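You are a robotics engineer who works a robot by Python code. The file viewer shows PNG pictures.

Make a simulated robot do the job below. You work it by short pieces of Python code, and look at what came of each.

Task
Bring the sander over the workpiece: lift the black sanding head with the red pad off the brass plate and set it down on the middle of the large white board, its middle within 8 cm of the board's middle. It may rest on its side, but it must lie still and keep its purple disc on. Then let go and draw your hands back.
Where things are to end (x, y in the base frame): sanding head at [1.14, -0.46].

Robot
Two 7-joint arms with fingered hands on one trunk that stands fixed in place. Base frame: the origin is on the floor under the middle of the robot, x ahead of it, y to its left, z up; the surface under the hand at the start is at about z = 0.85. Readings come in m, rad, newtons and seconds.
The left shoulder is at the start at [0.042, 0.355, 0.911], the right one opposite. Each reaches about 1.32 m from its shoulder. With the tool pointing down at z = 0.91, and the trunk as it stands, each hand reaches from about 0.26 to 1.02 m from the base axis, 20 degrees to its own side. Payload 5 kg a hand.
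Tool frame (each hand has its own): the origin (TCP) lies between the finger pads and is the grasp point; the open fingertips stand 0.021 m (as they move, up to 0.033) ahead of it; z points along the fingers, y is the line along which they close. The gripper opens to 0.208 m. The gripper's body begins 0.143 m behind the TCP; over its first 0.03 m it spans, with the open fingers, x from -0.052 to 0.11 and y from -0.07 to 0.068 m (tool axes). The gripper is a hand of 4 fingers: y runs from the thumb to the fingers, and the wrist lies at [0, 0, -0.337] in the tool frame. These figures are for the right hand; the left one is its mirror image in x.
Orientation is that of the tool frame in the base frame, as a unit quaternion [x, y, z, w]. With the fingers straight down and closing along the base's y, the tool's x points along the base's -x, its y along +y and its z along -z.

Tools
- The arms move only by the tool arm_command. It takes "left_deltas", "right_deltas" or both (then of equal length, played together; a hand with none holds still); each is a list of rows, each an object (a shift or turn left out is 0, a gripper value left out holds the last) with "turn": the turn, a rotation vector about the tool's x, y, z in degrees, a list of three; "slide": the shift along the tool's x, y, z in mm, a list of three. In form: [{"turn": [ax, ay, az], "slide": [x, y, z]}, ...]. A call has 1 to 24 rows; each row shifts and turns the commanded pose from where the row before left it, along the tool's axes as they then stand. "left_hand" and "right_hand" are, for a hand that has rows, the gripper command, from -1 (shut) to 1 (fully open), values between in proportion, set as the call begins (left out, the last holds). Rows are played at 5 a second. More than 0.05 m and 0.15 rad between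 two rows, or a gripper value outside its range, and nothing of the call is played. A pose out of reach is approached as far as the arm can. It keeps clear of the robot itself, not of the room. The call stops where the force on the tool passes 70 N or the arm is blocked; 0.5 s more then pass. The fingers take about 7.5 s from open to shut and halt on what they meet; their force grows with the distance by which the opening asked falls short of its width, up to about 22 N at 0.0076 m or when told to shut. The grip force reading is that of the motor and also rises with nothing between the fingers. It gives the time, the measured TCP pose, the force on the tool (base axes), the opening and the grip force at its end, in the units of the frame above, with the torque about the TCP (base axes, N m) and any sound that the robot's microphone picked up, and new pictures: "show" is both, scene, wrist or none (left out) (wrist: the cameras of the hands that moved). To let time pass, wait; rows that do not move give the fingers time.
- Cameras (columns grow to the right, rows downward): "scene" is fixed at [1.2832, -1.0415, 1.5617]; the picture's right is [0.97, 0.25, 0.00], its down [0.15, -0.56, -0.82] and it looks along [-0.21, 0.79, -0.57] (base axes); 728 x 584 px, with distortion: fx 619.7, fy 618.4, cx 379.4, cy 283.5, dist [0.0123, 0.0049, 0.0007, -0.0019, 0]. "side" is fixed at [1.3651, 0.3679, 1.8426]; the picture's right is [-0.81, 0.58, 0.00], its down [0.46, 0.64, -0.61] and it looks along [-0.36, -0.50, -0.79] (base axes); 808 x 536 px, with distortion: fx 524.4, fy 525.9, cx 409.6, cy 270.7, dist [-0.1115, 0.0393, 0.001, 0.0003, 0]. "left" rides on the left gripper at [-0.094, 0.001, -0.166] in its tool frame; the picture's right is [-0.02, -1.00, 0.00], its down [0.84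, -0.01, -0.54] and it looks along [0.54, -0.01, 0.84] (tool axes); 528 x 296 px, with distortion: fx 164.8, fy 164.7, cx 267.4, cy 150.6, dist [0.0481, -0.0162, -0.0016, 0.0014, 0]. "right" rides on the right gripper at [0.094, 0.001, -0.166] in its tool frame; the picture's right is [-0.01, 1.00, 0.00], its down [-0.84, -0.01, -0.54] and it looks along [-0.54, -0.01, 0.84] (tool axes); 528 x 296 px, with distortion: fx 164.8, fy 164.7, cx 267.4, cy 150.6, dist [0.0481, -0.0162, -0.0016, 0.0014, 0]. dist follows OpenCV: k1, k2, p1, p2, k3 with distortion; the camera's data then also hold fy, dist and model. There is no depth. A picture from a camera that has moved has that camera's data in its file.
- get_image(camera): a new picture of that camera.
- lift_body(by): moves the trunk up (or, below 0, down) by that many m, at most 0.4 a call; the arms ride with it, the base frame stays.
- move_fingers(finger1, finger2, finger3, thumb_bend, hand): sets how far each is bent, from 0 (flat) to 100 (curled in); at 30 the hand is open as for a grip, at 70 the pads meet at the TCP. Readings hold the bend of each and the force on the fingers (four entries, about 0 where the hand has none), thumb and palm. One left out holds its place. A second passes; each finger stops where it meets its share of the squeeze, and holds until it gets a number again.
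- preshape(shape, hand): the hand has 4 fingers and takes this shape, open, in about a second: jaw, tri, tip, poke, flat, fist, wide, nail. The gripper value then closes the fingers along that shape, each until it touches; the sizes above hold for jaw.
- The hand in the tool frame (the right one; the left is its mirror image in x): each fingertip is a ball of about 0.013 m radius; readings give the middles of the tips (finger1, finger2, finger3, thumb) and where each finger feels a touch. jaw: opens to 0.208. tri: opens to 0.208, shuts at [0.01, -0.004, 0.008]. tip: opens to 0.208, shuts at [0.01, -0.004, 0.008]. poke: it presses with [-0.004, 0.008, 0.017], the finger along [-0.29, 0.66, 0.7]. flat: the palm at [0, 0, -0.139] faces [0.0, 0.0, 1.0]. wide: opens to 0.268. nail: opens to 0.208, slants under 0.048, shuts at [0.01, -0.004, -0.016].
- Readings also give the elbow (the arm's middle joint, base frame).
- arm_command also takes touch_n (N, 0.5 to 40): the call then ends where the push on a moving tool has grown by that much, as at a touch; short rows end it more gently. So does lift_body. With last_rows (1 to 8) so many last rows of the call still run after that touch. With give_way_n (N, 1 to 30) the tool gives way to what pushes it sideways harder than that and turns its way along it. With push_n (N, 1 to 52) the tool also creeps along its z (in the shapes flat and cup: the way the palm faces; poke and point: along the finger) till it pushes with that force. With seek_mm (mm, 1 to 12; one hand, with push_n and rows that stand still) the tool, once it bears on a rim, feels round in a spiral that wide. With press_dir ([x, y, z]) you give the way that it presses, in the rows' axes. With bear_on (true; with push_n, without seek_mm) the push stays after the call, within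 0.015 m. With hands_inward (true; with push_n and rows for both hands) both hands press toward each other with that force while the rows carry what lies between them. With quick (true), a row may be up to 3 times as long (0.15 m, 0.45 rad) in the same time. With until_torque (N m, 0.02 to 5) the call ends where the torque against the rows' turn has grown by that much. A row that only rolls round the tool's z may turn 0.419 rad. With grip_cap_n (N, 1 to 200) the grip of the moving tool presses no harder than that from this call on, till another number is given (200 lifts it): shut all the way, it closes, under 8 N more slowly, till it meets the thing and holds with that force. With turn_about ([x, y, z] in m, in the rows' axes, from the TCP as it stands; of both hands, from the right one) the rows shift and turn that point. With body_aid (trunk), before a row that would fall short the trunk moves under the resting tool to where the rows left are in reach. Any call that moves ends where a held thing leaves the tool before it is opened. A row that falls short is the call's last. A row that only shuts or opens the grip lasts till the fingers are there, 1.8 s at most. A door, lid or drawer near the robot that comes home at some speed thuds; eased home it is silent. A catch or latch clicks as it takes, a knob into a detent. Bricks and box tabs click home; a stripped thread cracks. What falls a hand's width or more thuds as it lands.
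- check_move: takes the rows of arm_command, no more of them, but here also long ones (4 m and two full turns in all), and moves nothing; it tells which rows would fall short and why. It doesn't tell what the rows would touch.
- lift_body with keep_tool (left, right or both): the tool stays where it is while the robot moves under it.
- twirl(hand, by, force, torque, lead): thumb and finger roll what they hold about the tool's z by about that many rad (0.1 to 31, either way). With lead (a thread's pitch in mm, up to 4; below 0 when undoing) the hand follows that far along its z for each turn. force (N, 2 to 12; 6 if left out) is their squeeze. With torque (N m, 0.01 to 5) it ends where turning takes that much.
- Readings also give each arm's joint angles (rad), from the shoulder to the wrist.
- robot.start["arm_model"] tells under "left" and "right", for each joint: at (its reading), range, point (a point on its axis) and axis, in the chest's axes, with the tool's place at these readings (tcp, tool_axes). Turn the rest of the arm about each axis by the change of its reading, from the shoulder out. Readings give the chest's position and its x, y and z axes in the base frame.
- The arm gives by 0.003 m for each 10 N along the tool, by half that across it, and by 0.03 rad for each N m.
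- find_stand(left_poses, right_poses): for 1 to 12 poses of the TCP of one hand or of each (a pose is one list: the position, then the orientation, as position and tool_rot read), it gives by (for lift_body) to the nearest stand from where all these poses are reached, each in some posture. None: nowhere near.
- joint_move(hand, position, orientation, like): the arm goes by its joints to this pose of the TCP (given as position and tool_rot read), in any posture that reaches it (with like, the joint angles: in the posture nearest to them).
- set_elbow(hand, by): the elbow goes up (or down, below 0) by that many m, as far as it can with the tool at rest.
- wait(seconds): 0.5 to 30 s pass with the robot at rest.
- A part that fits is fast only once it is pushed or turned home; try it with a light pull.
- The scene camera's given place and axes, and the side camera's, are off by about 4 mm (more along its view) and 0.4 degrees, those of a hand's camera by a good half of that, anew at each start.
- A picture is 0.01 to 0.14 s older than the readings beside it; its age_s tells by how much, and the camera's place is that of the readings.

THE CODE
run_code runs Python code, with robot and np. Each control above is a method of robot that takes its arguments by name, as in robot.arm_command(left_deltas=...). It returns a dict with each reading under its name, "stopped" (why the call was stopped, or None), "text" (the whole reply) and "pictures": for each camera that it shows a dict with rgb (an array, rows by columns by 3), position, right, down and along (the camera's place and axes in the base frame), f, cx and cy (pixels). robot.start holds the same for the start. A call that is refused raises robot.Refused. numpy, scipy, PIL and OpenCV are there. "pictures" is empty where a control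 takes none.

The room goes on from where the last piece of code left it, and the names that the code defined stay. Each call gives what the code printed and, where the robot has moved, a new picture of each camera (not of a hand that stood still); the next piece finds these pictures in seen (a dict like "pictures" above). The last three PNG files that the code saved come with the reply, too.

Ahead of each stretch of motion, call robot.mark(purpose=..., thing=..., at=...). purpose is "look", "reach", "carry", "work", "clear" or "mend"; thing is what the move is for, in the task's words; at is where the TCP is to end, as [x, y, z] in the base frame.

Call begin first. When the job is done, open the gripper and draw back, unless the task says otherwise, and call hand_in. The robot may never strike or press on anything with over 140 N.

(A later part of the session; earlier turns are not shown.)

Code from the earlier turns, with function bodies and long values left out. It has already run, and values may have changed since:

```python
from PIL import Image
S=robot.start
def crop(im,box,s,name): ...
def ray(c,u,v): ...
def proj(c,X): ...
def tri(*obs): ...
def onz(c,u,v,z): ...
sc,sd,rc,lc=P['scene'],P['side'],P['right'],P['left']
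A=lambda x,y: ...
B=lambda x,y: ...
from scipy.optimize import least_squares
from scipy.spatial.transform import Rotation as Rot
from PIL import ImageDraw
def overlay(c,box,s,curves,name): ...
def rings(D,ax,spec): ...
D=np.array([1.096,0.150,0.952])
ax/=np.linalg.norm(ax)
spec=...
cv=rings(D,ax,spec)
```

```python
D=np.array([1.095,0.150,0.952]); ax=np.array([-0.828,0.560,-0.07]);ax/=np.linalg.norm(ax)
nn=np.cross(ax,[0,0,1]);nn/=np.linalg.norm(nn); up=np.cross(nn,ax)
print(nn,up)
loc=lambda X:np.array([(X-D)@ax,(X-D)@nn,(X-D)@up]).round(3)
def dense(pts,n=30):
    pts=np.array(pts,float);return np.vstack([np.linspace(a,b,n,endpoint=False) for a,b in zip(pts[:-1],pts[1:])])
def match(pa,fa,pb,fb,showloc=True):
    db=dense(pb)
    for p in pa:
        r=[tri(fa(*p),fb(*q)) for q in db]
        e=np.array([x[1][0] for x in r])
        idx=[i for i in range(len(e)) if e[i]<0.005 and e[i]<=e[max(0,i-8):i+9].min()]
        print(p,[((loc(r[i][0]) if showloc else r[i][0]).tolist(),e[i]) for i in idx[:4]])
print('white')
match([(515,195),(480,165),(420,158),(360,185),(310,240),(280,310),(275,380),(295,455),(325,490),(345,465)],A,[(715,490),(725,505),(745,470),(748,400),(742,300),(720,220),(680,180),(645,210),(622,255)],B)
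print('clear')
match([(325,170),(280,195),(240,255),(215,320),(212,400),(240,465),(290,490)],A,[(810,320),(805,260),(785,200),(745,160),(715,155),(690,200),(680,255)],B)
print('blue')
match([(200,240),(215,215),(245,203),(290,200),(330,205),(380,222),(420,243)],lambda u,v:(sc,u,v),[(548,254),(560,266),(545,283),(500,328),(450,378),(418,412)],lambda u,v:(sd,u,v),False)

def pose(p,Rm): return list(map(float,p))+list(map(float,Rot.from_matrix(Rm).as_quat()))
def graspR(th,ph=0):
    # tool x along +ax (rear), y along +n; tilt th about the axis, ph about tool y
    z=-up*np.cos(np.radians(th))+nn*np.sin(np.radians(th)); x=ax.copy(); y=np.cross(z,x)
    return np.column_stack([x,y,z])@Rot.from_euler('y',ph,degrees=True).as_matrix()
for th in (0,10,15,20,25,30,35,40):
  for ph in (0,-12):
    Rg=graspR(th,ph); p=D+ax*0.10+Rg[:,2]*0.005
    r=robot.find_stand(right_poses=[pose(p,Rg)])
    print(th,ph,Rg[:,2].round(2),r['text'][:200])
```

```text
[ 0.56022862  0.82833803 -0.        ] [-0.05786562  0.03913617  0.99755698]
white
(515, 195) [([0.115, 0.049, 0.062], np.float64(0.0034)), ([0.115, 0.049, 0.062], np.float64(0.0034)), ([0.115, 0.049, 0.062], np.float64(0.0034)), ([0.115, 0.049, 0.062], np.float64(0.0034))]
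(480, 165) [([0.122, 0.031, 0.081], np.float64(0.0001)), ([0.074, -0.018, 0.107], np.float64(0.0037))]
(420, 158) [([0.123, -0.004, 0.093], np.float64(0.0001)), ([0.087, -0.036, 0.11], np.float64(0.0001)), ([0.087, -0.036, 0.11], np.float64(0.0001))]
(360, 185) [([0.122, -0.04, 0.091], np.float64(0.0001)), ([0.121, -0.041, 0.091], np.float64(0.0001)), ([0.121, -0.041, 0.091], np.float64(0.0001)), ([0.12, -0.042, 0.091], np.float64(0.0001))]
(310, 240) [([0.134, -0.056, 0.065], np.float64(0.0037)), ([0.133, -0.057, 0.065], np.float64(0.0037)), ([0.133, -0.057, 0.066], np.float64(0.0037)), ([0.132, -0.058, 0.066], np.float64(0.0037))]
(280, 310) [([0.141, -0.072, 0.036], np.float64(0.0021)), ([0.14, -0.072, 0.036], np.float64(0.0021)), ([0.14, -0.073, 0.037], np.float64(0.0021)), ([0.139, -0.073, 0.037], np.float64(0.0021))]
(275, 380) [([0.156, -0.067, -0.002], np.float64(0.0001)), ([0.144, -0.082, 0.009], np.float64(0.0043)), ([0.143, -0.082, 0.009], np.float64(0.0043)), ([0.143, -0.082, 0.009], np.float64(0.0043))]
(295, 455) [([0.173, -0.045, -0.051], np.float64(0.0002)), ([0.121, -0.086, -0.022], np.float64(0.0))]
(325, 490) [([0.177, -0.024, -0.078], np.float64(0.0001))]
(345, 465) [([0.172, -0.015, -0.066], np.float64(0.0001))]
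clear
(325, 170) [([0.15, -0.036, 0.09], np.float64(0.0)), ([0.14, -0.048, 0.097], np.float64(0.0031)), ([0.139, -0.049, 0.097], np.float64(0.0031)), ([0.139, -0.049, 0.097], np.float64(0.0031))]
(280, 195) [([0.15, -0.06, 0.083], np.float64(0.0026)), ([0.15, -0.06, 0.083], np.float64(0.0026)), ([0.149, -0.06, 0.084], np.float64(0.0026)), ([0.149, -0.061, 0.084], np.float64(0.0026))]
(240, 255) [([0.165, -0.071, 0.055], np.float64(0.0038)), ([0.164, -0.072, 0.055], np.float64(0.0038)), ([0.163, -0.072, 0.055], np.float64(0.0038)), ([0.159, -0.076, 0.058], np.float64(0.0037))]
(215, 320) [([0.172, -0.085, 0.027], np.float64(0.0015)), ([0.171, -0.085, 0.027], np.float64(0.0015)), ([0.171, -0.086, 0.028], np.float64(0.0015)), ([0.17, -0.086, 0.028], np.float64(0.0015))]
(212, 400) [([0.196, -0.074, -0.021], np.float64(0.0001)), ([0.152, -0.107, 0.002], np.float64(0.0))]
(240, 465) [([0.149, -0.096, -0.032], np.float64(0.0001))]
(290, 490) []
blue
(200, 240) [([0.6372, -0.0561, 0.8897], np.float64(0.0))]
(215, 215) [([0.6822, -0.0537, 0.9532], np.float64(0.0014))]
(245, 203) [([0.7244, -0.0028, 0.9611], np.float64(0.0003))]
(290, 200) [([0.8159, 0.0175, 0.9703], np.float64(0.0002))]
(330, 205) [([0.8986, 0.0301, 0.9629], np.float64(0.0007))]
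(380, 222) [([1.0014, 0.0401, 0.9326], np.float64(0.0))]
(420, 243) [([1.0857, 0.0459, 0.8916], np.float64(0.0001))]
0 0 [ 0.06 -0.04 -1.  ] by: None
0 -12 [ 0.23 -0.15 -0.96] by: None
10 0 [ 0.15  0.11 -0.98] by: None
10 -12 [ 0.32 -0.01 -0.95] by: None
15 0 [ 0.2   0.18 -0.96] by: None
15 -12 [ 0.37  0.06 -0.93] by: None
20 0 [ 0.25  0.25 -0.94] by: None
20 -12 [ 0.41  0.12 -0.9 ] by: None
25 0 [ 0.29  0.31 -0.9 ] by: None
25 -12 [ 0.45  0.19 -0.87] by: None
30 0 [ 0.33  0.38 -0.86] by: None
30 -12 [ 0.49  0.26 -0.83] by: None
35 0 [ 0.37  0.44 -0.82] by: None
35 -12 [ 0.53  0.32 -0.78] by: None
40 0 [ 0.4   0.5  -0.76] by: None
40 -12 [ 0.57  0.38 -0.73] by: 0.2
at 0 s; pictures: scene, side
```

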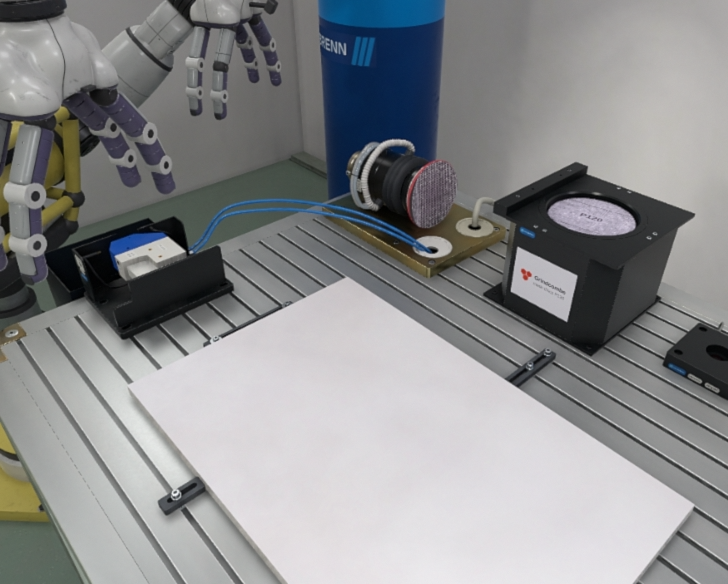

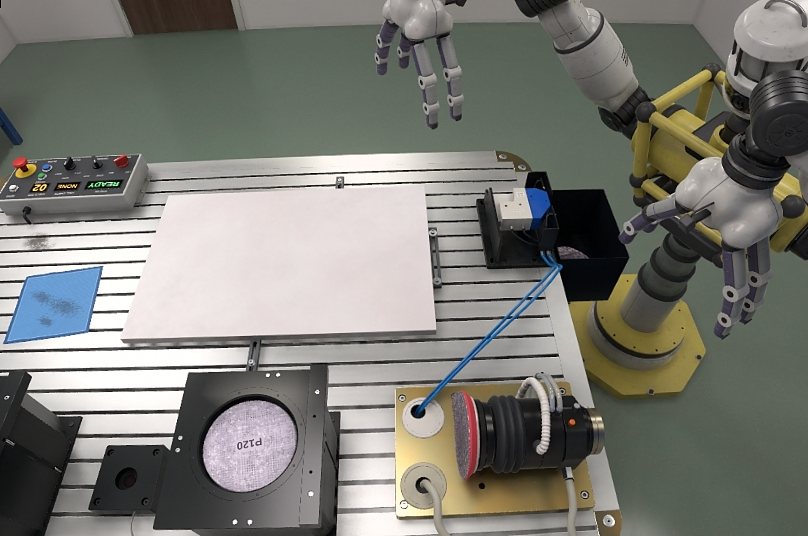

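```python
AM=S['arm_model']
def fk(hand,q,cp,cR,allp=False):
    m=AM[hand];Rr=np.eye(3);t=np.zeros(3);pts=[]
    for i in range(7):
        p=np.array(m['point'][i]);a=np.array(m['axis'][i]);a=a/np.linalg.norm(a)
        pts.append(cp+cR@(Rr@p+t))
        Ri=Rot.from_rotvec(a*(q[i]-m['at'][i])).as_matrix()
        t=Rr@(p-Ri@p)+t;Rr=Rr@Ri
    p=cp+cR@(Rr@np.array(m['tcp'])+t);Rm=cR@Rr@np.array(m['tool_axes']).T
    return (p,Rm,np.array(pts)) if allp else (p,Rm)
cp0=np.array(S['chest position']);cR0=np.array(S['chest axes']).T
print(fk('right',S['right_joint angles'],cp0,cR0,True))
for q4 in (0.035,0.2,0.4,0.6):
    q=np.array(S['right_joint angles']);q[3]=q4
    _,_,pt=fk('right',q,cp0,cR0,True);print(q4,np.linalg.norm(pt[5]-pt[1]))
def ik(hand,p,Rm,cp,cR,q0,mg=0.0):
    rg=np.array(AM[hand]['range']);lo=rg[:,0]+mg;hi=rg[:,1]-mg
    q0=np.clip(q0,lo+1e-4,hi-1e-4)
    def f(q):
        a,b=fk(hand,q,cp,cR);return np.r_[a-p,0.3*Rot.from_matrix(b@Rm.T).as_rotvec(),0.002*(q-q0)]
    r=least_squares(f,q0,bounds=(lo,hi),max_nfev=60);return r.x,np.linalg.norm(r.fun[:6])
for dz in (0.1,0.2,0.3):
  for th,ph in ((20,-12),(25,-12),(30,0),(30,-12),(35,-12),(40,0),(40,-12),(20,-30),(30,-30)):
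    Rg=graspR(th,ph); p=D+ax*0.10+Rg[:,2]*0.005
    q,e=ik('right',p,Rg,cp0+[0,0,dz],cR0,np.array(S['right_joint angles']))
    print(dz,th,ph,q.round(2),round(e,4))
```

```text
(array([ 0.75374531, -0.46382166,  1.18231829]), array([[-9.93303386e-01,  1.16066295e-01,  6.75077170e-04],
       [ 1.16109145e-01,  9.93282496e-01,  5.19125939e-04],
       [-6.11067088e-04,  5.63443452e-04, -1.00004812e+00]]), array([[ 0.041326  , -0.2685    ,  0.911172  ],
       [ 0.041326  , -0.3552    ,  0.911172  ],
       [ 0.1232826 , -0.40925863,  1.028353  ],
       [ 0.34195828, -0.51150297,  1.29362714],
       [ 0.46866571, -0.51434467,  1.38302682],
       [ 0.75351985, -0.46402927,  1.5195156 ],
       [ 0.75356018, -0.46401172,  1.46450364]]))
0.035 0.981158580426554
0.2 0.9825467388129498
0.4 0.9752852478953132
0.6 0.9582946415683967
0.1 20 -12 [ 1.93 -0.4  -1.62  0.29 -1.53  1.31  2.9 ] 0.0198
0.1 25 -12 [ 1.96 -0.4  -1.85  0.28 -1.26  1.23  2.89] 0.0025
0.1 30 0 [ 1.96 -0.4  -2.25  0.15 -0.57  1.23  2.65] 0.0047
0.1 30 -12 [ 2.15 -0.34 -2.39  0.58 -0.66  0.95  2.94] 0.0
0.1 35 -12 [ 2.21 -0.28 -2.42  0.77 -0.62  0.77  2.99] 0.0001
0.1 40 0 [ 2.12 -0.18 -2.28  0.72 -0.49  0.8   2.73] 0.0
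0.1 40 -12 [ 2.27 -0.25 -2.48  0.91 -0.54  0.59  2.99] 0.0001
0.1 20 -30 [ 1.67 -0.4  -0.87  0.61 -2.69  1.51  3.  ] 0.0231
0.1 30 -30 [ 1.58 -0.4  -0.69  0.71 -2.86  1.48  3.  ] 0.0233
0.2 20 -12 [ 1.83 -0.4  -1.66  0.31 -1.56  1.25  2.93] 0.0082
0.2 25 -12 [ 2.02 -0.39 -2.42  0.51 -0.71  0.98  2.94] 0.0
0.2 30 0 [ 1.96 -0.31 -2.3   0.44 -0.57  1.01  2.72] 0.0
0.2 30 -12 [ 2.1  -0.33 -2.46  0.72 -0.67  0.78  3.  ] 0.0001
0.2 35 -12 [ 2.17 -0.31 -2.55  0.87 -0.55  0.6   3.  ] 0.0001
0.2 40 0 [ 2.06 -0.17 -2.34  0.82 -0.49  0.65  2.73] 0.0
0.2 40 -12 [ 2.2  -0.28 -2.57  0.97 -0.52  0.45  3.  ] 0.0033
0.2 20 -30 [ 1.5  -0.4  -0.81  0.69 -2.86  1.49  3.  ] 0.0222
0.2 30 -30 [ 1.44 -0.36 -0.75  0.79 -2.86  1.42  3.  ] 0.0358
0.3 20 -12 [ 1.73 -0.4  -1.76  0.33 -1.54  1.16  2.95] 0.0029
0.3 25 -12 [ 1.95 -0.38 -2.48  0.59 -0.74  0.84  2.99] 0.0
0.3 30 0 [ 1.88 -0.29 -2.34  0.53 -0.59  0.87  2.74] 0.0
0.3 30 -12 [ 2.02 -0.36 -2.57  0.75 -0.63  0.66  3.  ] 0.0035
0.3 35 -12 [ 2.05 -0.31 -2.57  0.86 -0.61  0.52  3.  ] 0.0096
0.3 40 0 [ 1.96 -0.18 -2.39  0.84 -0.5   0.53  2.71] 0.0001
0.3 40 -12 [ 2.07 -0.27 -2.57  0.95 -0.6   0.38  3.  ] 0.014
0.3 20 -30 [ 1.41 -0.4  -0.86  0.64 -2.86  1.39  3.  ] 0.0286
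0.3 30 -30 [ 1.34 -0.33 -0.8   0.79 -2.86  1.33  3.  ] 0.046
at 0 s; pictures: none, as the robot has not moved
```

```python
def dirR(az,tilt,roll=0):
    return Rot.from_euler('z',az,degrees=True).as_matrix()@Rot.from_euler('y',180-tilt,degrees=True).as_matrix()@Rot.from_euler('z',roll,degrees=True).as_matrix()
T=np.array([1.136,-0.46,0.935])
for tilt in (0,10,20,25,30,35,40,50):
    print('R board',tilt,robot.find_stand(right_poses=[pose(T,dirR(-5,tilt))])['text'],robot.find_stand(right_poses=[pose(T,dirR(-5,tilt,90))])['text'],robot.find_stand(right_poses=[pose(T,dirR(-5,tilt,-90))])['text'])
for tilt in (40,60,80):
    print('L board',tilt,robot.find_stand(left_poses=[pose(T+[-0.05,0.04,0],dirR(-36,tilt))])['text'])
for ph in (0,-10,-20,-30,-45):
    Rg=graspR(0,ph);print('L head',ph,robot.find_stand(left_poses=[pose(D+ax*.1,Rg)])['text'])
for x in (1.3,1.33,1.36,1.4,1.45,1.5):
  print(x,[robot.find_stand(right_poses=[pose([x,-0.355,z],dirR(0,90))])['text'] for z in (0.6,0.75,0.9,1.05,1.2)])
```

```text
R board 0 by: None by: None by: None
R board 10 by: None by: None by: None
R board 20 by: None by: None by: None
R board 25 by: None by: None by: None
R board 30 by: None by: None by: None
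R board 35 by: 0.2 by: 0.2 by: 0.2
R board 40 by: 0.2 by: 0.2 by: 0.2
R board 50 by: 0.0 by: 0.0 by: 0.0
L board 40 by: None
L board 60 by: None
L board 80 by: None
L head 0 by: None
L head -10 by: 0.3
L head -20 by: 0.3
L head -30 by: 0.2
L head -45 by: 0.1
1.3 ['by: -0.2', 'by: -0.2', 'by: -0.2', 'by: 0.0', 'by: None']
1.33 ['by: -0.2', 'by: -0.2', 'by: -0.2', 'by: None', 'by: None']
1.36 ['by: -0.2', 'by: -0.2', 'by: None', 'by: None', 'by: None']
1.4 ['by: None', 'by: None', 'by: None', 'by: None', 'by: None']
1.45 ['by: None', 'by: None', 'by: None', 'by: None', 'by: None']
1.5 ['by: None', 'by: None', 'by: None', 'by: None', 'by: None']
at 0 s; pictures: scene, side
```

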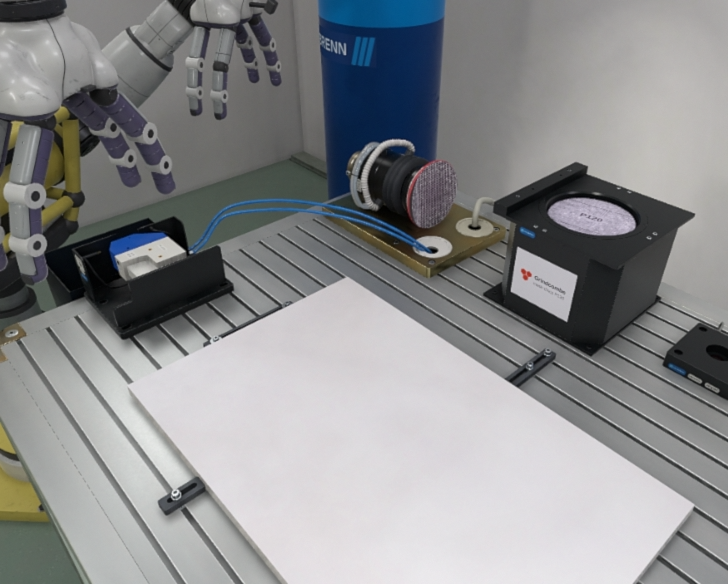

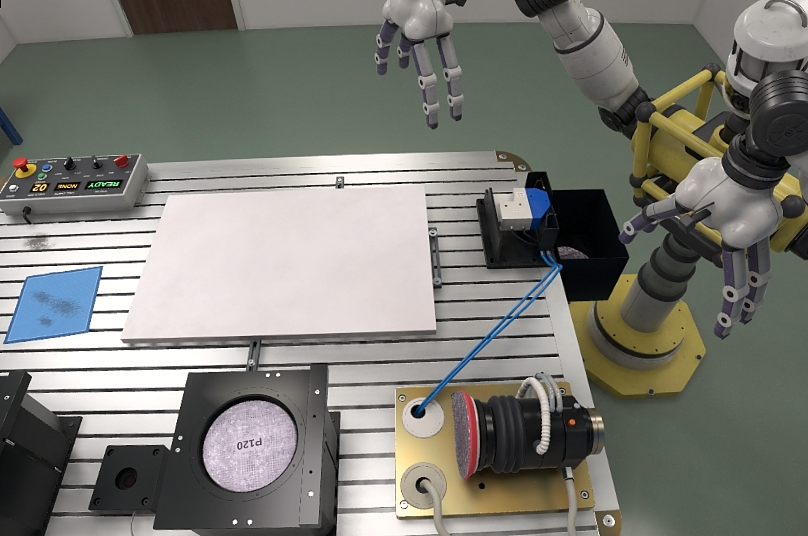

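```python
for z in (0.7,0.9,1.0,1.1,1.2,1.3,1.5):
    lo,hi=1.1,1.45;last=None
    for _ in range(8):
        m=(lo+hi)/2;t=robot.find_stand(right_poses=[pose([m,-0.355,z],dirR(0,90))])['text']
        if 'None' in t: hi=m
        else: lo=m;last=t
    print(z,round(lo,3),last)
def cur(r,h): return np.array(r[h+'_position']),Rot.from_quat(r[h+'_tool_rot']).as_matrix()
def row(p0,R0,p1,R1):
    return {'slide':(1000*R0.T@(p1-p0)).round(2).tolist(),'turn':np.degrees(Rot.from_matrix(R0.T@R1).as_rotvec()).round(3).tolist()}
pR,RR=cur(S,'right');pL,RL=cur(S,'left')
for th,ph in ((25,-12),(30,-12),(30,0),(35,-12),(35,0),(40,0)):
    Rg=graspR(th,ph); p=D+ax*0.10+Rg[:,2]*0.005
    print(th,ph,robot.check_move(right_deltas=[row(pR,RR,p,Rg)])['text'])
```

```text
0.7 1.371 by: -0.2
0.9 1.35 by: -0.2
1.0 1.323 by: -0.2
1.1 1.294 by: 0.1
1.2 1.29 by: 0.3
1.3 1.286 by: 0.3
1.5 1.245 by: 0.3
25 -12 right hand would fall short: row 1 (row 1: the arm would meet the robot's body; short by 0.127 m and 0.122 rad; no clear posture reaches the last pose from here; it does with the tool turned by [0.384, -0.314, 0.14] rad about the base axes; with body_aid the robot looks for a place from which the rows are in reach)
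right fingertips at the last pose, as now bent (base frame): [[1.053, 0.316, 0.974], [1.096, 0.28, 0.989], [0.984, 0.102, 0.891], [0.94, 0.136, 0.876]]
30 -12 right hand would fall short: row 1 (row 1: the arm would meet the robot's body; short by 0.081 m and 0.087 rad; the last pose is in reach with the trunk moved by 0.15 m; with body_aid the robot looks for a place from which the rows are in reach)
right fingertips at the last pose, as now bent (base frame): [[1.05, 0.313, 0.984], [1.093, 0.277, 0.998], [0.988, 0.106, 0.882], [0.944, 0.141, 0.868]]
30 0 right hand would fall short: row 1 (row 1: the arm would meet the robot's body; short by 0.122 m and 0.105 rad; no clear posture reaches the last pose from here; it does with the tool turned by [0.436, -0.297, 0.035] rad about the base axes; with body_aid the robot looks for a place from which the rows are in reach)
right fingertips at the last pose, as now bent (base frame): [[1.045, 0.313, 0.988], [1.093, 0.281, 0.992], [0.988, 0.11, 0.877], [0.939, 0.141, 0.873]]
35 -12 right hand would fall short: row 1 (row 1: the arm would meet the robot's body; short by 0.037 m and 0.035 rad; another posture of the arm reaches the last pose; with body_aid the robot looks for a place from which the rows are in reach)
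right fingertips at the last pose, as now bent (base frame): [[1.048, 0.31, 0.993], [1.09, 0.273, 1.007], [0.991, 0.111, 0.874], [0.948, 0.147, 0.86]]
35 0 right hand would fall short: row 1 (row 1: the arm would meet the robot's body; short by 0.06 m and 0.07 rad; the last pose is in reach with the trunk moved by 0.1 m; with body_aid the robot looks for a place from which the rows are in reach)
right fingertips at the last pose, as now bent (base frame): [[1.042, 0.31, 0.997], [1.09, 0.277, 1.002], [0.992, 0.115, 0.869], [0.943, 0.146, 0.865]]
40 0 every row is in reach
right fingertips at the last pose, as now bent (base frame): [[1.039, 0.306, 1.006], [1.087, 0.274, 1.01], [0.996, 0.12, 0.861], [0.948, 0.152, 0.857]]
at 0 s; pictures: scene, side
```

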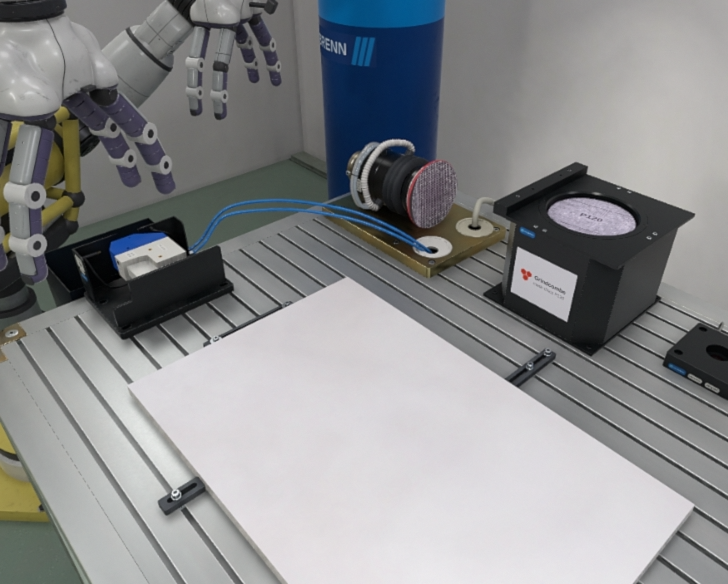

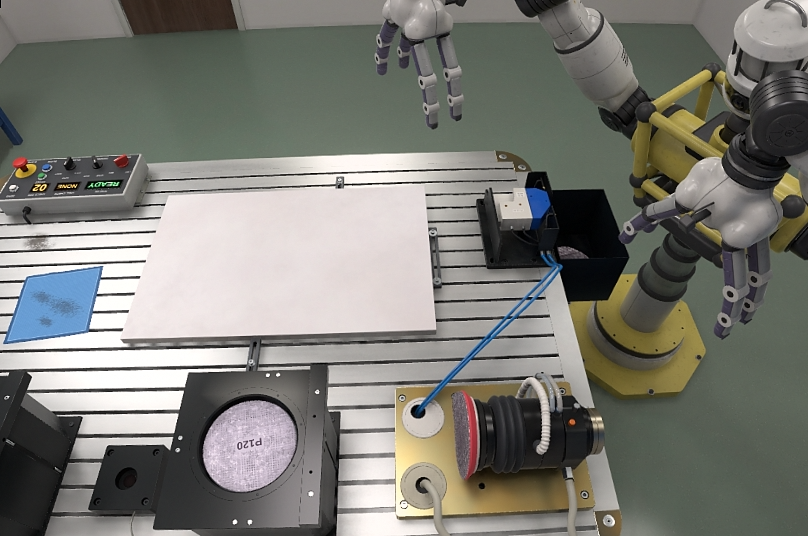

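```python
def onplane(c,u,v,p,n):
    o,d=ray(c,u,v);return o+d*((p-o)@n)/(d@n)
for (u,v,x) in ((150,133,-.043),(166,165,-.043),(166,185,-.029),(35,196,-.043),(37,245,-.043),(33,270,-.029),(104,95,-.035),(112,128,.015),(130,158,.015),(131,178,.029)):
    X=onplane(sc,u,v,pR+RR[:,0]*x,RR[:,0]);print((RR.T@(X-pR)).round(3))
crop(sc['rgb'],(0,0,300,300),3.5,'a.png')
lrow=row(pL,RL,np.array([0.50,0.42,1.12]),RL)
for th,ph in ((20,-30),(25,-20),(25,-12),(28,-12),(30,-12),(30,-5),(30,0),(33,0),(35,-12),(35,0),(40,0)):
    Rg=graspR(th,ph); p=D+ax*0.10+Rg[:,2]*0.005
    print(th,ph,robot.check_move(right_deltas=[row(pR,RR,p,Rg)],left_deltas=[lrow])['text'].split('\n')[0][:330])
```

```text
[-0.043  0.089 -0.081]
[-0.043  0.105 -0.03 ]
[-0.029  0.113  0.006]
[-0.043 -0.097 -0.079]
[-0.043 -0.115 -0.029]
[-0.029 -0.12   0.003]
[-0.035  0.038 -0.144]
[ 0.015  0.087 -0.08 ]
[ 0.015  0.104 -0.031]
[0.029 0.111 0.004]
20 -30 right hand would fall short: row 1 (row 1: the arm would meet the robot's body; short by 0.151 m and 0.175 rad; no clear posture reaches the last pose from here; it does with the tool turned by [0.314, -0.314, 0.279] rad about the base axes; with body_aid the robot looks for a place from which the rows are in reach)
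25 -20 right hand would fall short: row 1 (row 1: the arm would meet the robot's body; short by 0.116 m and 0.122 rad; no clear posture reaches the last pose from here; it does with the tool turned by [0.349, -0.332, 0.192] rad about the base axes; with body_aid the robot looks for a place from which the rows are in reach)
25 -12 right hand would fall short: row 1 (row 1: the arm would meet the robot's body; short by 0.127 m and 0.122 rad; no clear posture reaches the last pose from here; it does with the tool turned by [0.384, -0.314, 0.14] rad about the base axes; with body_aid the robot looks for a place from which the rows are in reach)
28 -12 right hand would fall short: row 1 (row 1: the arm would meet the robot's body; short by 0.096 m and 0.105 rad; the last pose is in reach with the trunk moved by 0.25 m; with body_aid the robot looks for a place from which the rows are in reach)
30 -12 right hand would fall short: row 1 (row 1: the arm would meet the robot's body; short by 0.081 m and 0.087 rad; the last pose is in reach with the trunk moved by 0.15 m; with body_aid the robot looks for a place from which the rows are in reach)
30 -5 right hand would fall short: row 1 (row 1: the arm would meet the robot's body; short by 0.096 m and 0.105 rad; the last pose is in reach with the trunk moved by 0.25 m; with body_aid the robot looks for a place from which the rows are in reach)
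30 0 right hand would fall short: row 1 (row 1: the arm would meet the robot's body; short by 0.122 m and 0.105 rad; no clear posture reaches the last pose from here; it does with the tool turned by [0.436, -0.297, 0.035] rad about the base axes; with body_aid the robot looks for a place from which the rows are in reach)
33 0 right hand would fall short: row 1 (row 1: the arm would meet the robot's body; short by 0.087 m and 0.087 rad; the last pose is in reach with the trunk moved by 0.2 m; with body_aid the robot looks for a place from which the rows are in reach)
35 -12 right hand would fall short: row 1 (row 1: the arm would meet the robot's body; short by 0.037 m and 0.035 rad; another posture of the arm reaches the last pose; with body_aid the robot looks for a place from which the rows are in reach)
35 0 right hand would fall short: row 1 (row 1: the arm would meet the robot's body; short by 0.06 m and 0.07 rad; the last pose is in reach with the trunk moved by 0.1 m; with body_aid the robot looks for a place from which the rows are in reach)
40 0 every row is in reach
at 0 s; pictures: scene, side, a.png
```

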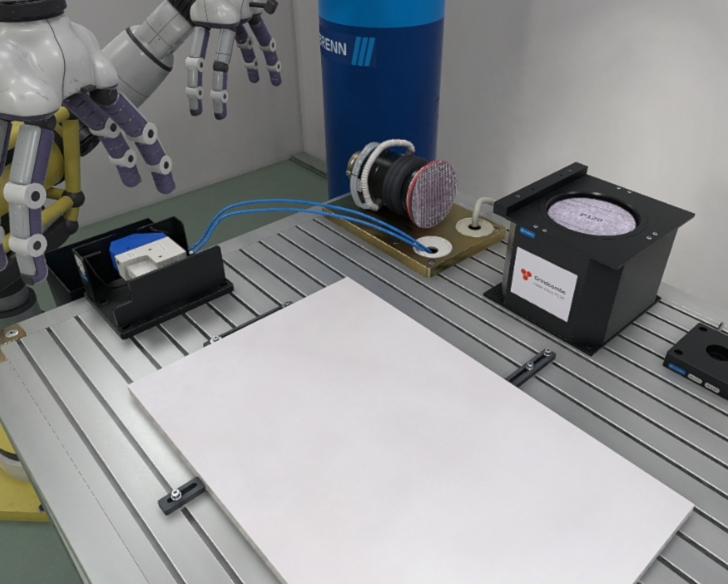

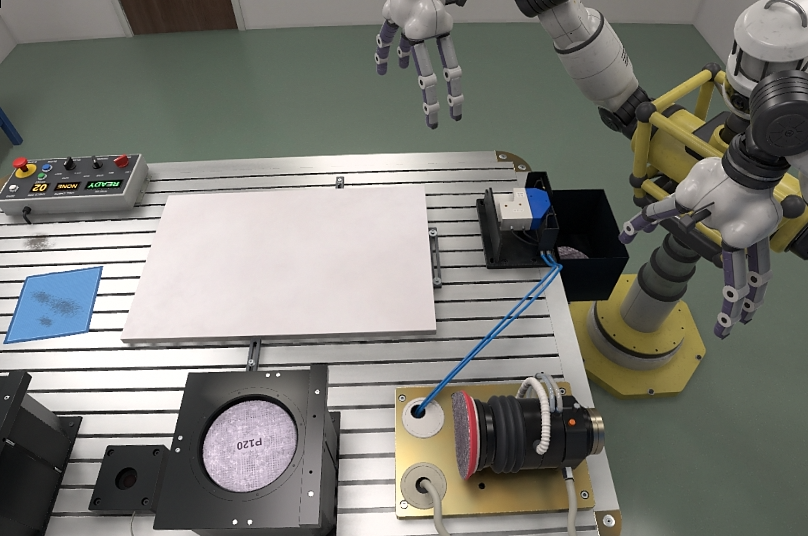

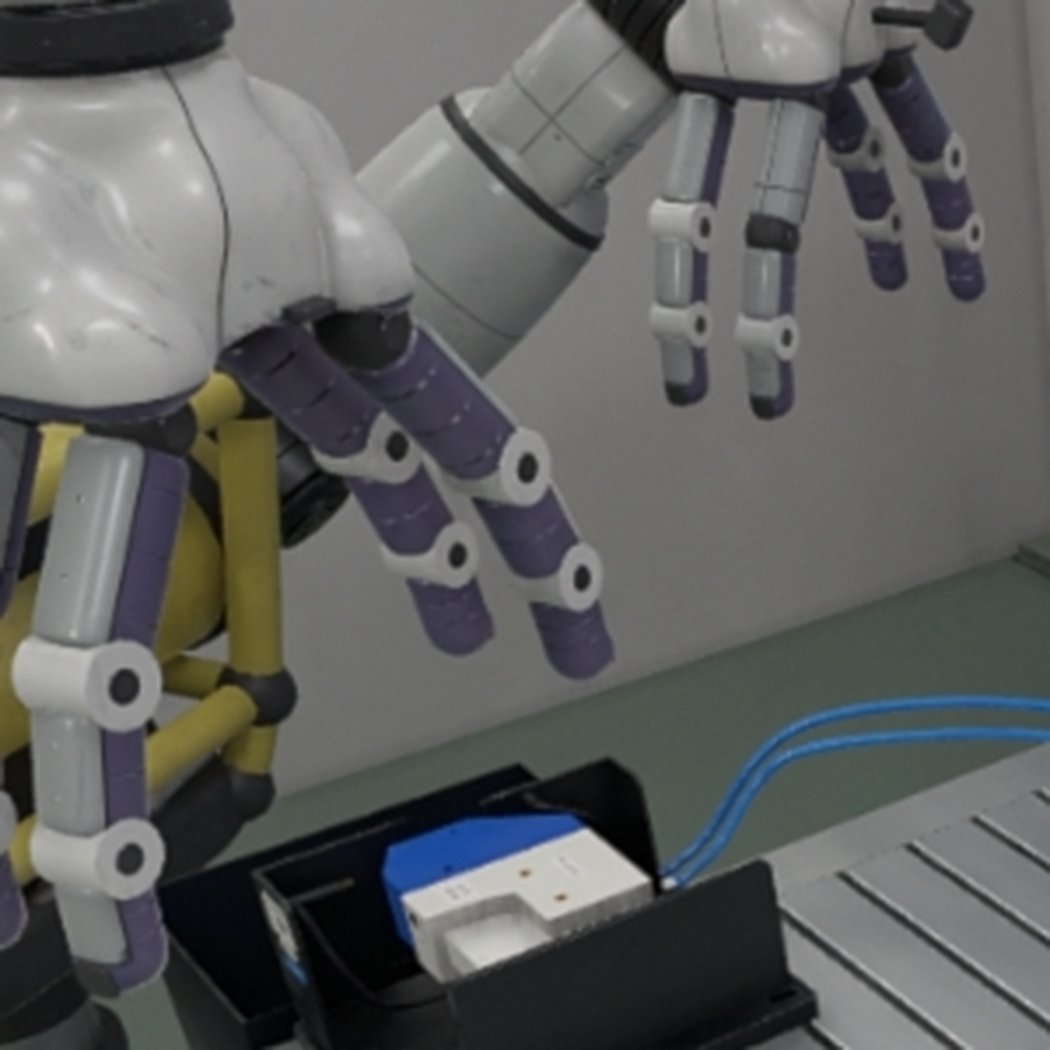

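```python
def brief(r,h='right'):
    print('stopped',r['stopped'],'t',r['clock'])
    for k in ('position','tool_rot','force','wrist_torque','grip_width','finger_force','bend','finger forces','fingertips','joint angles','elbow'):
        if h+'_'+k in r: print(' ',k,r[h+'_'+k])
robot.mark(purpose='reach',thing='sanding head',at=(D+ax*0.093).round(3).tolist())
r=robot.lift_body(by=0.30,keep_tool='both')
print(r['text'])
```

```text
clock: 5.0
left_position: [0.6435, 0.2004, 1.1243]
left_tool_rot: [0.058, 0.998, 0.0, 0.0]
left_force: [0.7, -0.2, -0.3]
left_wrist_torque: [-0.01, -0.08, -0.03]
left_grip_width: 0.2076
left_finger_force: 0.0
left_shape: jaw
left_bend: [30.0, 30.0, 30.0, 30.0]
left_finger forces: [0.0, 0.0, 0.0, 0.0, 0.1, 0.0]
left_fingertips: [[-0.0287, 0.1167, 0.0083], [0.029, 0.1174, 0.0079], [0.0285, -0.1167, 0.0086], [-0.0285, -0.1166, 0.0078]]
left_joint angles: [2.094, 0.586, -1.763, 1.737, -1.127, 1.607, -0.569]
left_elbow: [0.4083, 0.6077, 1.4283]
right_position: [0.7547, -0.4632, 1.1815]
right_tool_rot: [0.058, 0.998, 0.0, 0.0]
right_force: [-1.0, 0.8, 0.1]
right_wrist_torque: [-0.02, -0.03, -0.01]
right_grip_width: 0.208
right_finger_force: 0.0
right_shape: jaw
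right_bend: [30.0, 30.0, 30.0, 30.0]
right_finger forces: [0.0, 0.0, 0.0, 0.0, 0.0, 0.1]
right_fingertips: [[0.0296, 0.1164, 0.0093], [-0.029, 0.1156, 0.009], [-0.0289, -0.1159, 0.0095], [0.0289, -0.1171, 0.0086]]
right_joint angles: [2.48, 0.595, -2.487, 1.382, -0.815, 1.478, 2.087]
right_elbow: [0.3124, -0.6219, 1.5361]
trunk travel left (down, up): [-0.591, 0.03]
chest position: [0.0006, -0.0006, 1.2122]
chest axes: [[1.0, 0.0, -0.0001], [0.0, 1.0, 0.0], [0.0001, 0.0, 1.0]]
at 5 s; pictures: scene, side
```

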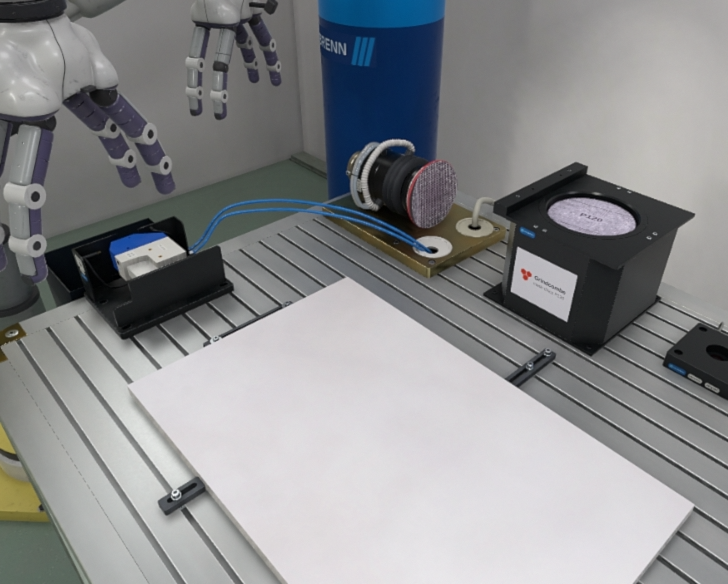

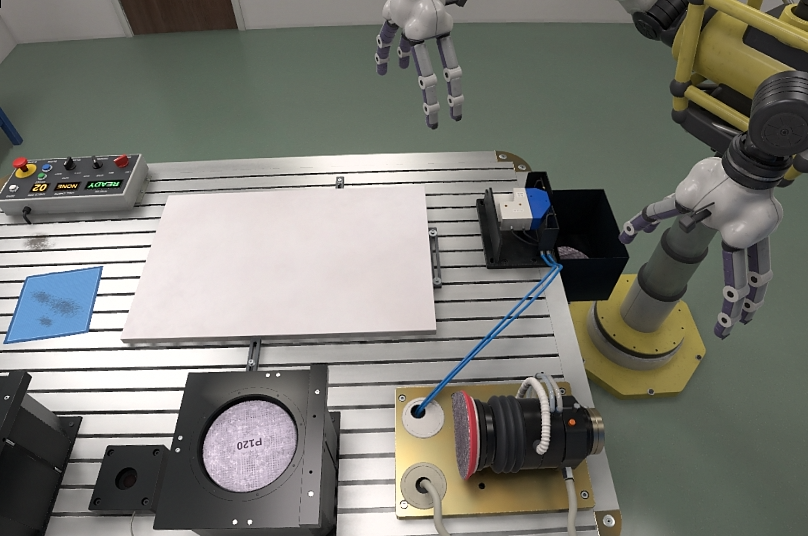

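```python
last=r
cp=np.array(r['chest position']);cR=np.array(r['chest axes']).T
sh=cp+cR@np.array([0.02,-0.3553,0])
pR,RR=cur(r,'right');pL,RL=cur(r,'left')
Rz=lambda a:Rot.from_euler('z',a,degrees=True).as_matrix()
def rows_of(ps): return [row(*a,*b) for a,b in zip(ps[:-1],ps[1:])]
for th,ph in ((26,-4),(28,-4),(30,-4),(31,-4),(32,-4),(34,-4),(26,-10),(28,-10),(30,-10)):
    Rg=graspR(th,ph)@Rz(-20); p=D+ax*0.09+Rg[:,2]*0.004
    pre=p-Rg[:,2]*0.15
    ps=[(pR,RR),(pre,Rg),(p,Rg),(p+np.array([-0.01,-0.01,0.05]),Rg),(p+np.array([-0.01,-0.06,0.18]),Rg)]
    t=robot.check_move(right_deltas=rows_of(ps))['text'].split('\n')[0]
    q,e=ik('right',p,Rg,cp,cR,np.array(r['right_joint angles']))
    print(th,ph,round(np.linalg.norm(p-Rg[:,2]*.337-sh),3),q.round(2),round(e,4),t[:300])
```

```text
26 -4 0.995 [ 1.64 -0.4  -1.98  0.18 -1.07  1.07  2.37] 0.0088 right hand would fall short: row 2, 3, 4 (row 2: the arm would meet the robot's body; short by 0.07 m and 0.0 rad; no clear posture reaches the last pose from here; it does with the tool turned by [0.14, -0.227, -0.017] rad about the base axes; with body_aid the robot looks for a place from which th
28 -4 0.986 [ 1.66 -0.4  -2.18  0.19 -0.84  1.03  2.35] 0.0025 right hand would fall short: row 2, 3 (row 2: the arm would meet the robot's body; short by 0.041 m and 0.0 rad; another posture of the arm reaches the last pose; with body_aid the robot looks for a place from which the rows are in reach)
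30 -4 0.977 [ 1.73 -0.34 -2.32  0.37 -0.69  0.92  2.39] 0.0001 right hand would fall short: row 2 (row 2: the arm would meet the robot's body; short by 0.021 m and 0.0 rad; another posture of the arm reaches the last pose; with body_aid the robot looks for a place from which the rows are in reach)
31 -4 0.973 [ 1.75 -0.32 -2.31  0.44 -0.69  0.87  2.41] 0.0001 right hand would fall short: row 2 (row 2: the arm would meet the robot's body; short by 0.011 m and 0.0 rad; another posture of the arm reaches the last pose; with body_aid the robot looks for a place from which the rows are in reach)
32 -4 0.969 [ 1.76 -0.3  -2.31  0.49 -0.7   0.83  2.43] 0.0001 every row is in reach
34 -4 0.961 [ 1.79 -0.26 -2.31  0.58 -0.71  0.75  2.45] 0.0 every row is in reach
26 -10 0.981 [ 1.7  -0.4  -2.23  0.3  -0.95  0.99  2.5 ] 0.0005 right hand would fall short: row 2, 3 (row 2: the arm would meet the robot's body; short by 0.039 m and 0.0 rad; another posture of the arm reaches the last pose; with body_aid the robot looks for a place from which the rows are in reach)
28 -10 0.972 [ 1.77 -0.37 -2.39  0.45 -0.77  0.87  2.54] 0.0001 right hand would fall short: row 2 (row 2: the arm would meet the robot's body; short by 0.013 m and 0.0 rad; another posture of the arm reaches the last pose; with body_aid the robot looks for a place from which the rows are in reach)
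30 -10 0.963 [ 1.81 -0.33 -2.39  0.56 -0.78  0.79  2.58] 0.0 every row is in reach
at 5 s; pictures: scene, side
```

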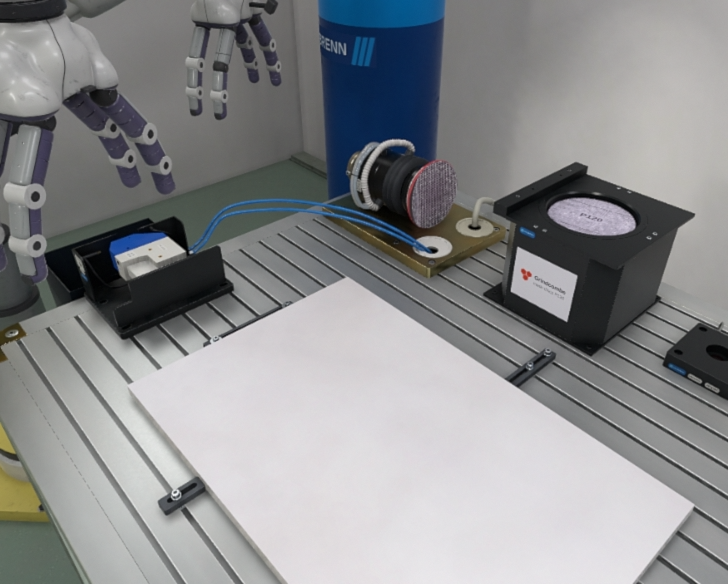

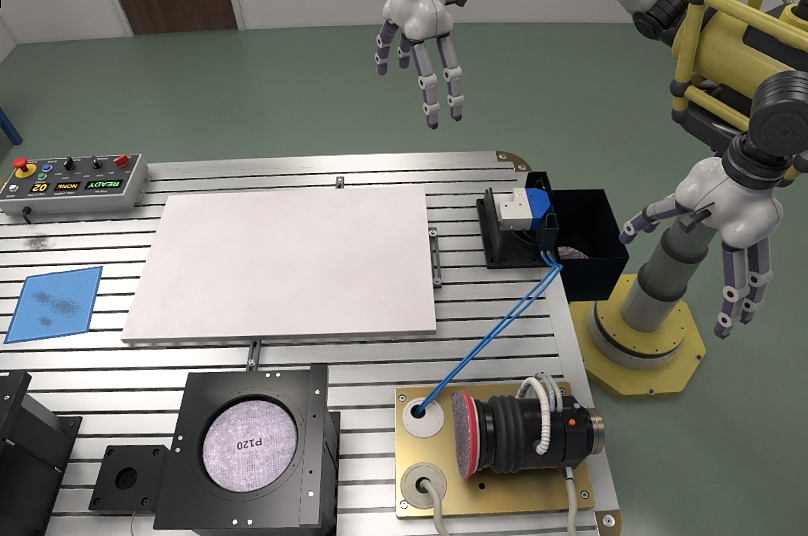

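```python
def slerp(R0,R1,t): return R0@Rot.from_rotvec(Rot.from_matrix(R0.T@R1).as_rotvec()*t).as_matrix()
def bez(pts,t):
    pts=np.array(pts,float)
    while len(pts)>1: pts=pts[:-1]*(1-t)+pts[1:]*t
    return pts[0]
def path(ctrl,R0,R1,n,r0=0,r1=1,ease=0.6):
    tt=np.linspace(0,1,400);X=np.array([bez(ctrl,t) for t in tt]);L=np.r_[0,np.cumsum(np.linalg.norm(np.diff(X,axis=0),axis=1))]
    out=[]
    for u in np.linspace(0,1,n+1):
        s=(1-ease)*u+ease*(3*u*u-2*u**3)
        out.append((bez(ctrl,np.interp(s*L[-1],L,tt)),slerp(R0,R1,np.clip((s-r0)/(r1-r0),0,1))))
    return out
Rg=graspR(32,-6)@Rz(-20); pg=D+ax*0.09+Rg[:,2]*0.004
pre=pg-Rg[:,2]*0.13
ps=path([pR,np.array([0.85,-0.15,1.2]),pre-Rg[:,2]*0.14,pre],RR,Rg,22,0,0.9)
rw=rows_of(ps)
print(max(np.linalg.norm(x['slide']) for x in rw),max(np.linalg.norm(x['turn']) for x in rw))
print([ (p+Rm@np.array([-.029,-.11,.008])).round(2).tolist() for p,Rm in ps[12:]])
c=robot.check_move(right_deltas=rw)['text'];print(c)
if c.startswith('every'):
    robot.mark(purpose='reach',thing='sanding head',at=pg.round(3).tolist())
    last=robot.arm_command(right_deltas=rw,right_hand=0.73);brief(last)
```

```text
40.941585216012335 2.2545221223132854
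[[0.87, -0.2, 1.14], [0.89, -0.16, 1.13], [0.9, -0.12, 1.12], [0.91, -0.09, 1.11], [0.92, -0.05, 1.1], [0.93, -0.02, 1.08], [0.94, 0.0, 1.07], [0.95, 0.02, 1.05], [0.96, 0.04, 1.03], [0.97, 0.05, 1.02], [0.98, 0.05, 1.0]]
every row is in reach
right fingertips at the last pose, as now bent (base frame): [[0.961, 0.272, 1.086], [1.013, 0.254, 1.105], [0.979, 0.048, 1.002], [0.927, 0.065, 0.983]]
stopped None t 9.8
  position [0.9669, 0.1603, 1.0505]
  tool_rot [0.12, 0.95, 0.209, 0.198]
  force [0.6, 0.3, -0.2]
  wrist_torque [0.0, -0.04, 0.03]
  grip_width 0.1792
  finger_force 0.0
  bend [35.0, 35.0, 35.0, 36.0]
  finger forces [0.0, 0.0, 0.1, 0.0, 0.0, 0.0]
  fingertips [[0.029, 0.103, 0.0075], [-0.0294, 0.1032, 0.0078], [-0.0277, -0.1031, 0.0074], [0.0297, -0.1031, 0.0076]]
  joint angles [1.963, -0.058, -2.082, 0.962, -1.07, 0.829, 2.744]
  elbow [0.494, -0.2934, 1.3905]
at 10 s; pictures: scene, right, side
```

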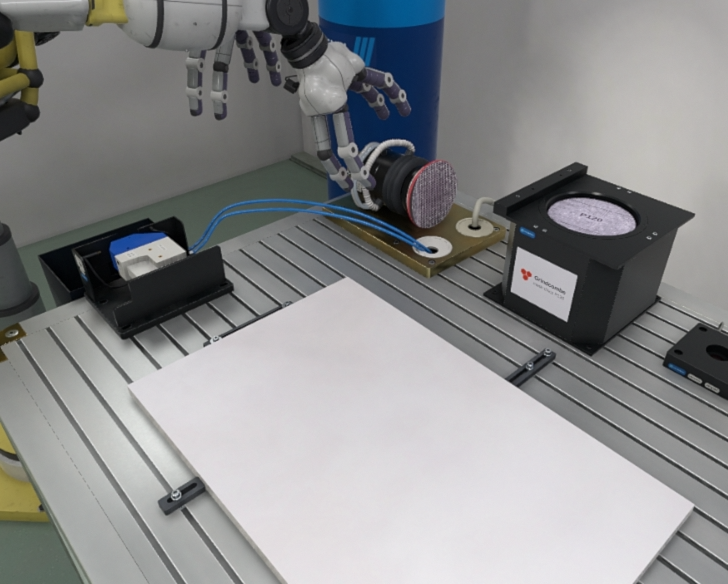

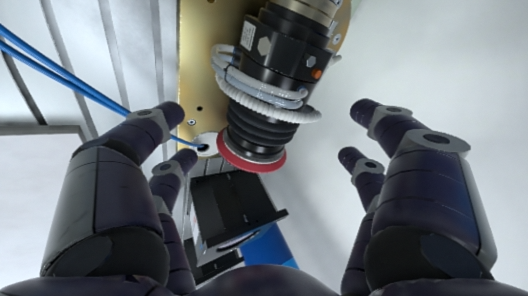

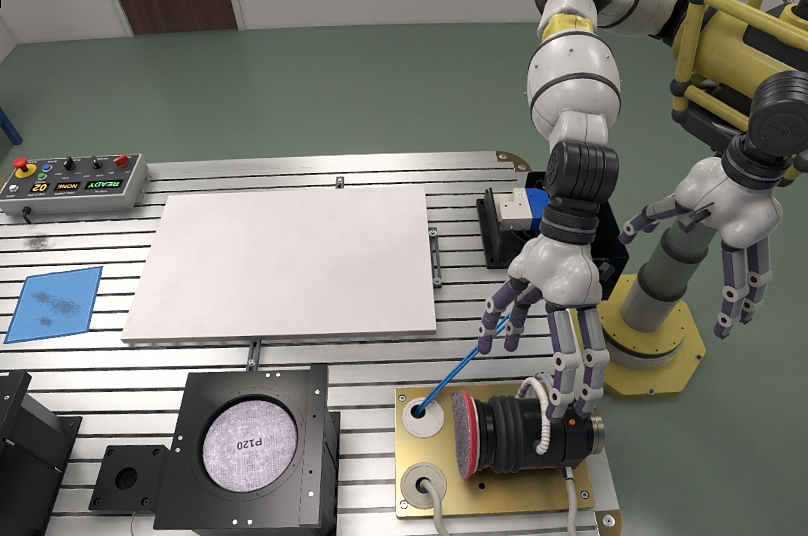

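```python
P1=dict(seen);r1=P1['right']
p1,R1=cur(last,'right')
spec=[(0.003,.075,'lime'),(0.03,.06,'magenta'),(0.068,.0655,'cyan'),(0.10,.0655,'cyan'),(0.18,.059,'yellow'),(0.247,.04,'red')]
cv=rings(D,ax,spec)
tips=[(np.array([p1+R1@np.array(t)]),'orange') for t in last['right_fingertips']]
pts=[(np.array([x]),'red') for x in ([1.1208,0.0047,0.875],[1.1124,0.0462,0.877],[1.1183,-0.0205,0.877])]
overlay(r1,(160,0,380,190),5,cv+tips+pts,'a.png');overlay(P1['side'],(440,290,640,490),5,cv+tips,'b.png');overlay(P1['scene'],(290,60,490,250),5,cv+tips,'c.png')
```

```text
at 10 s; pictures: a.png, b.png, c.png
```

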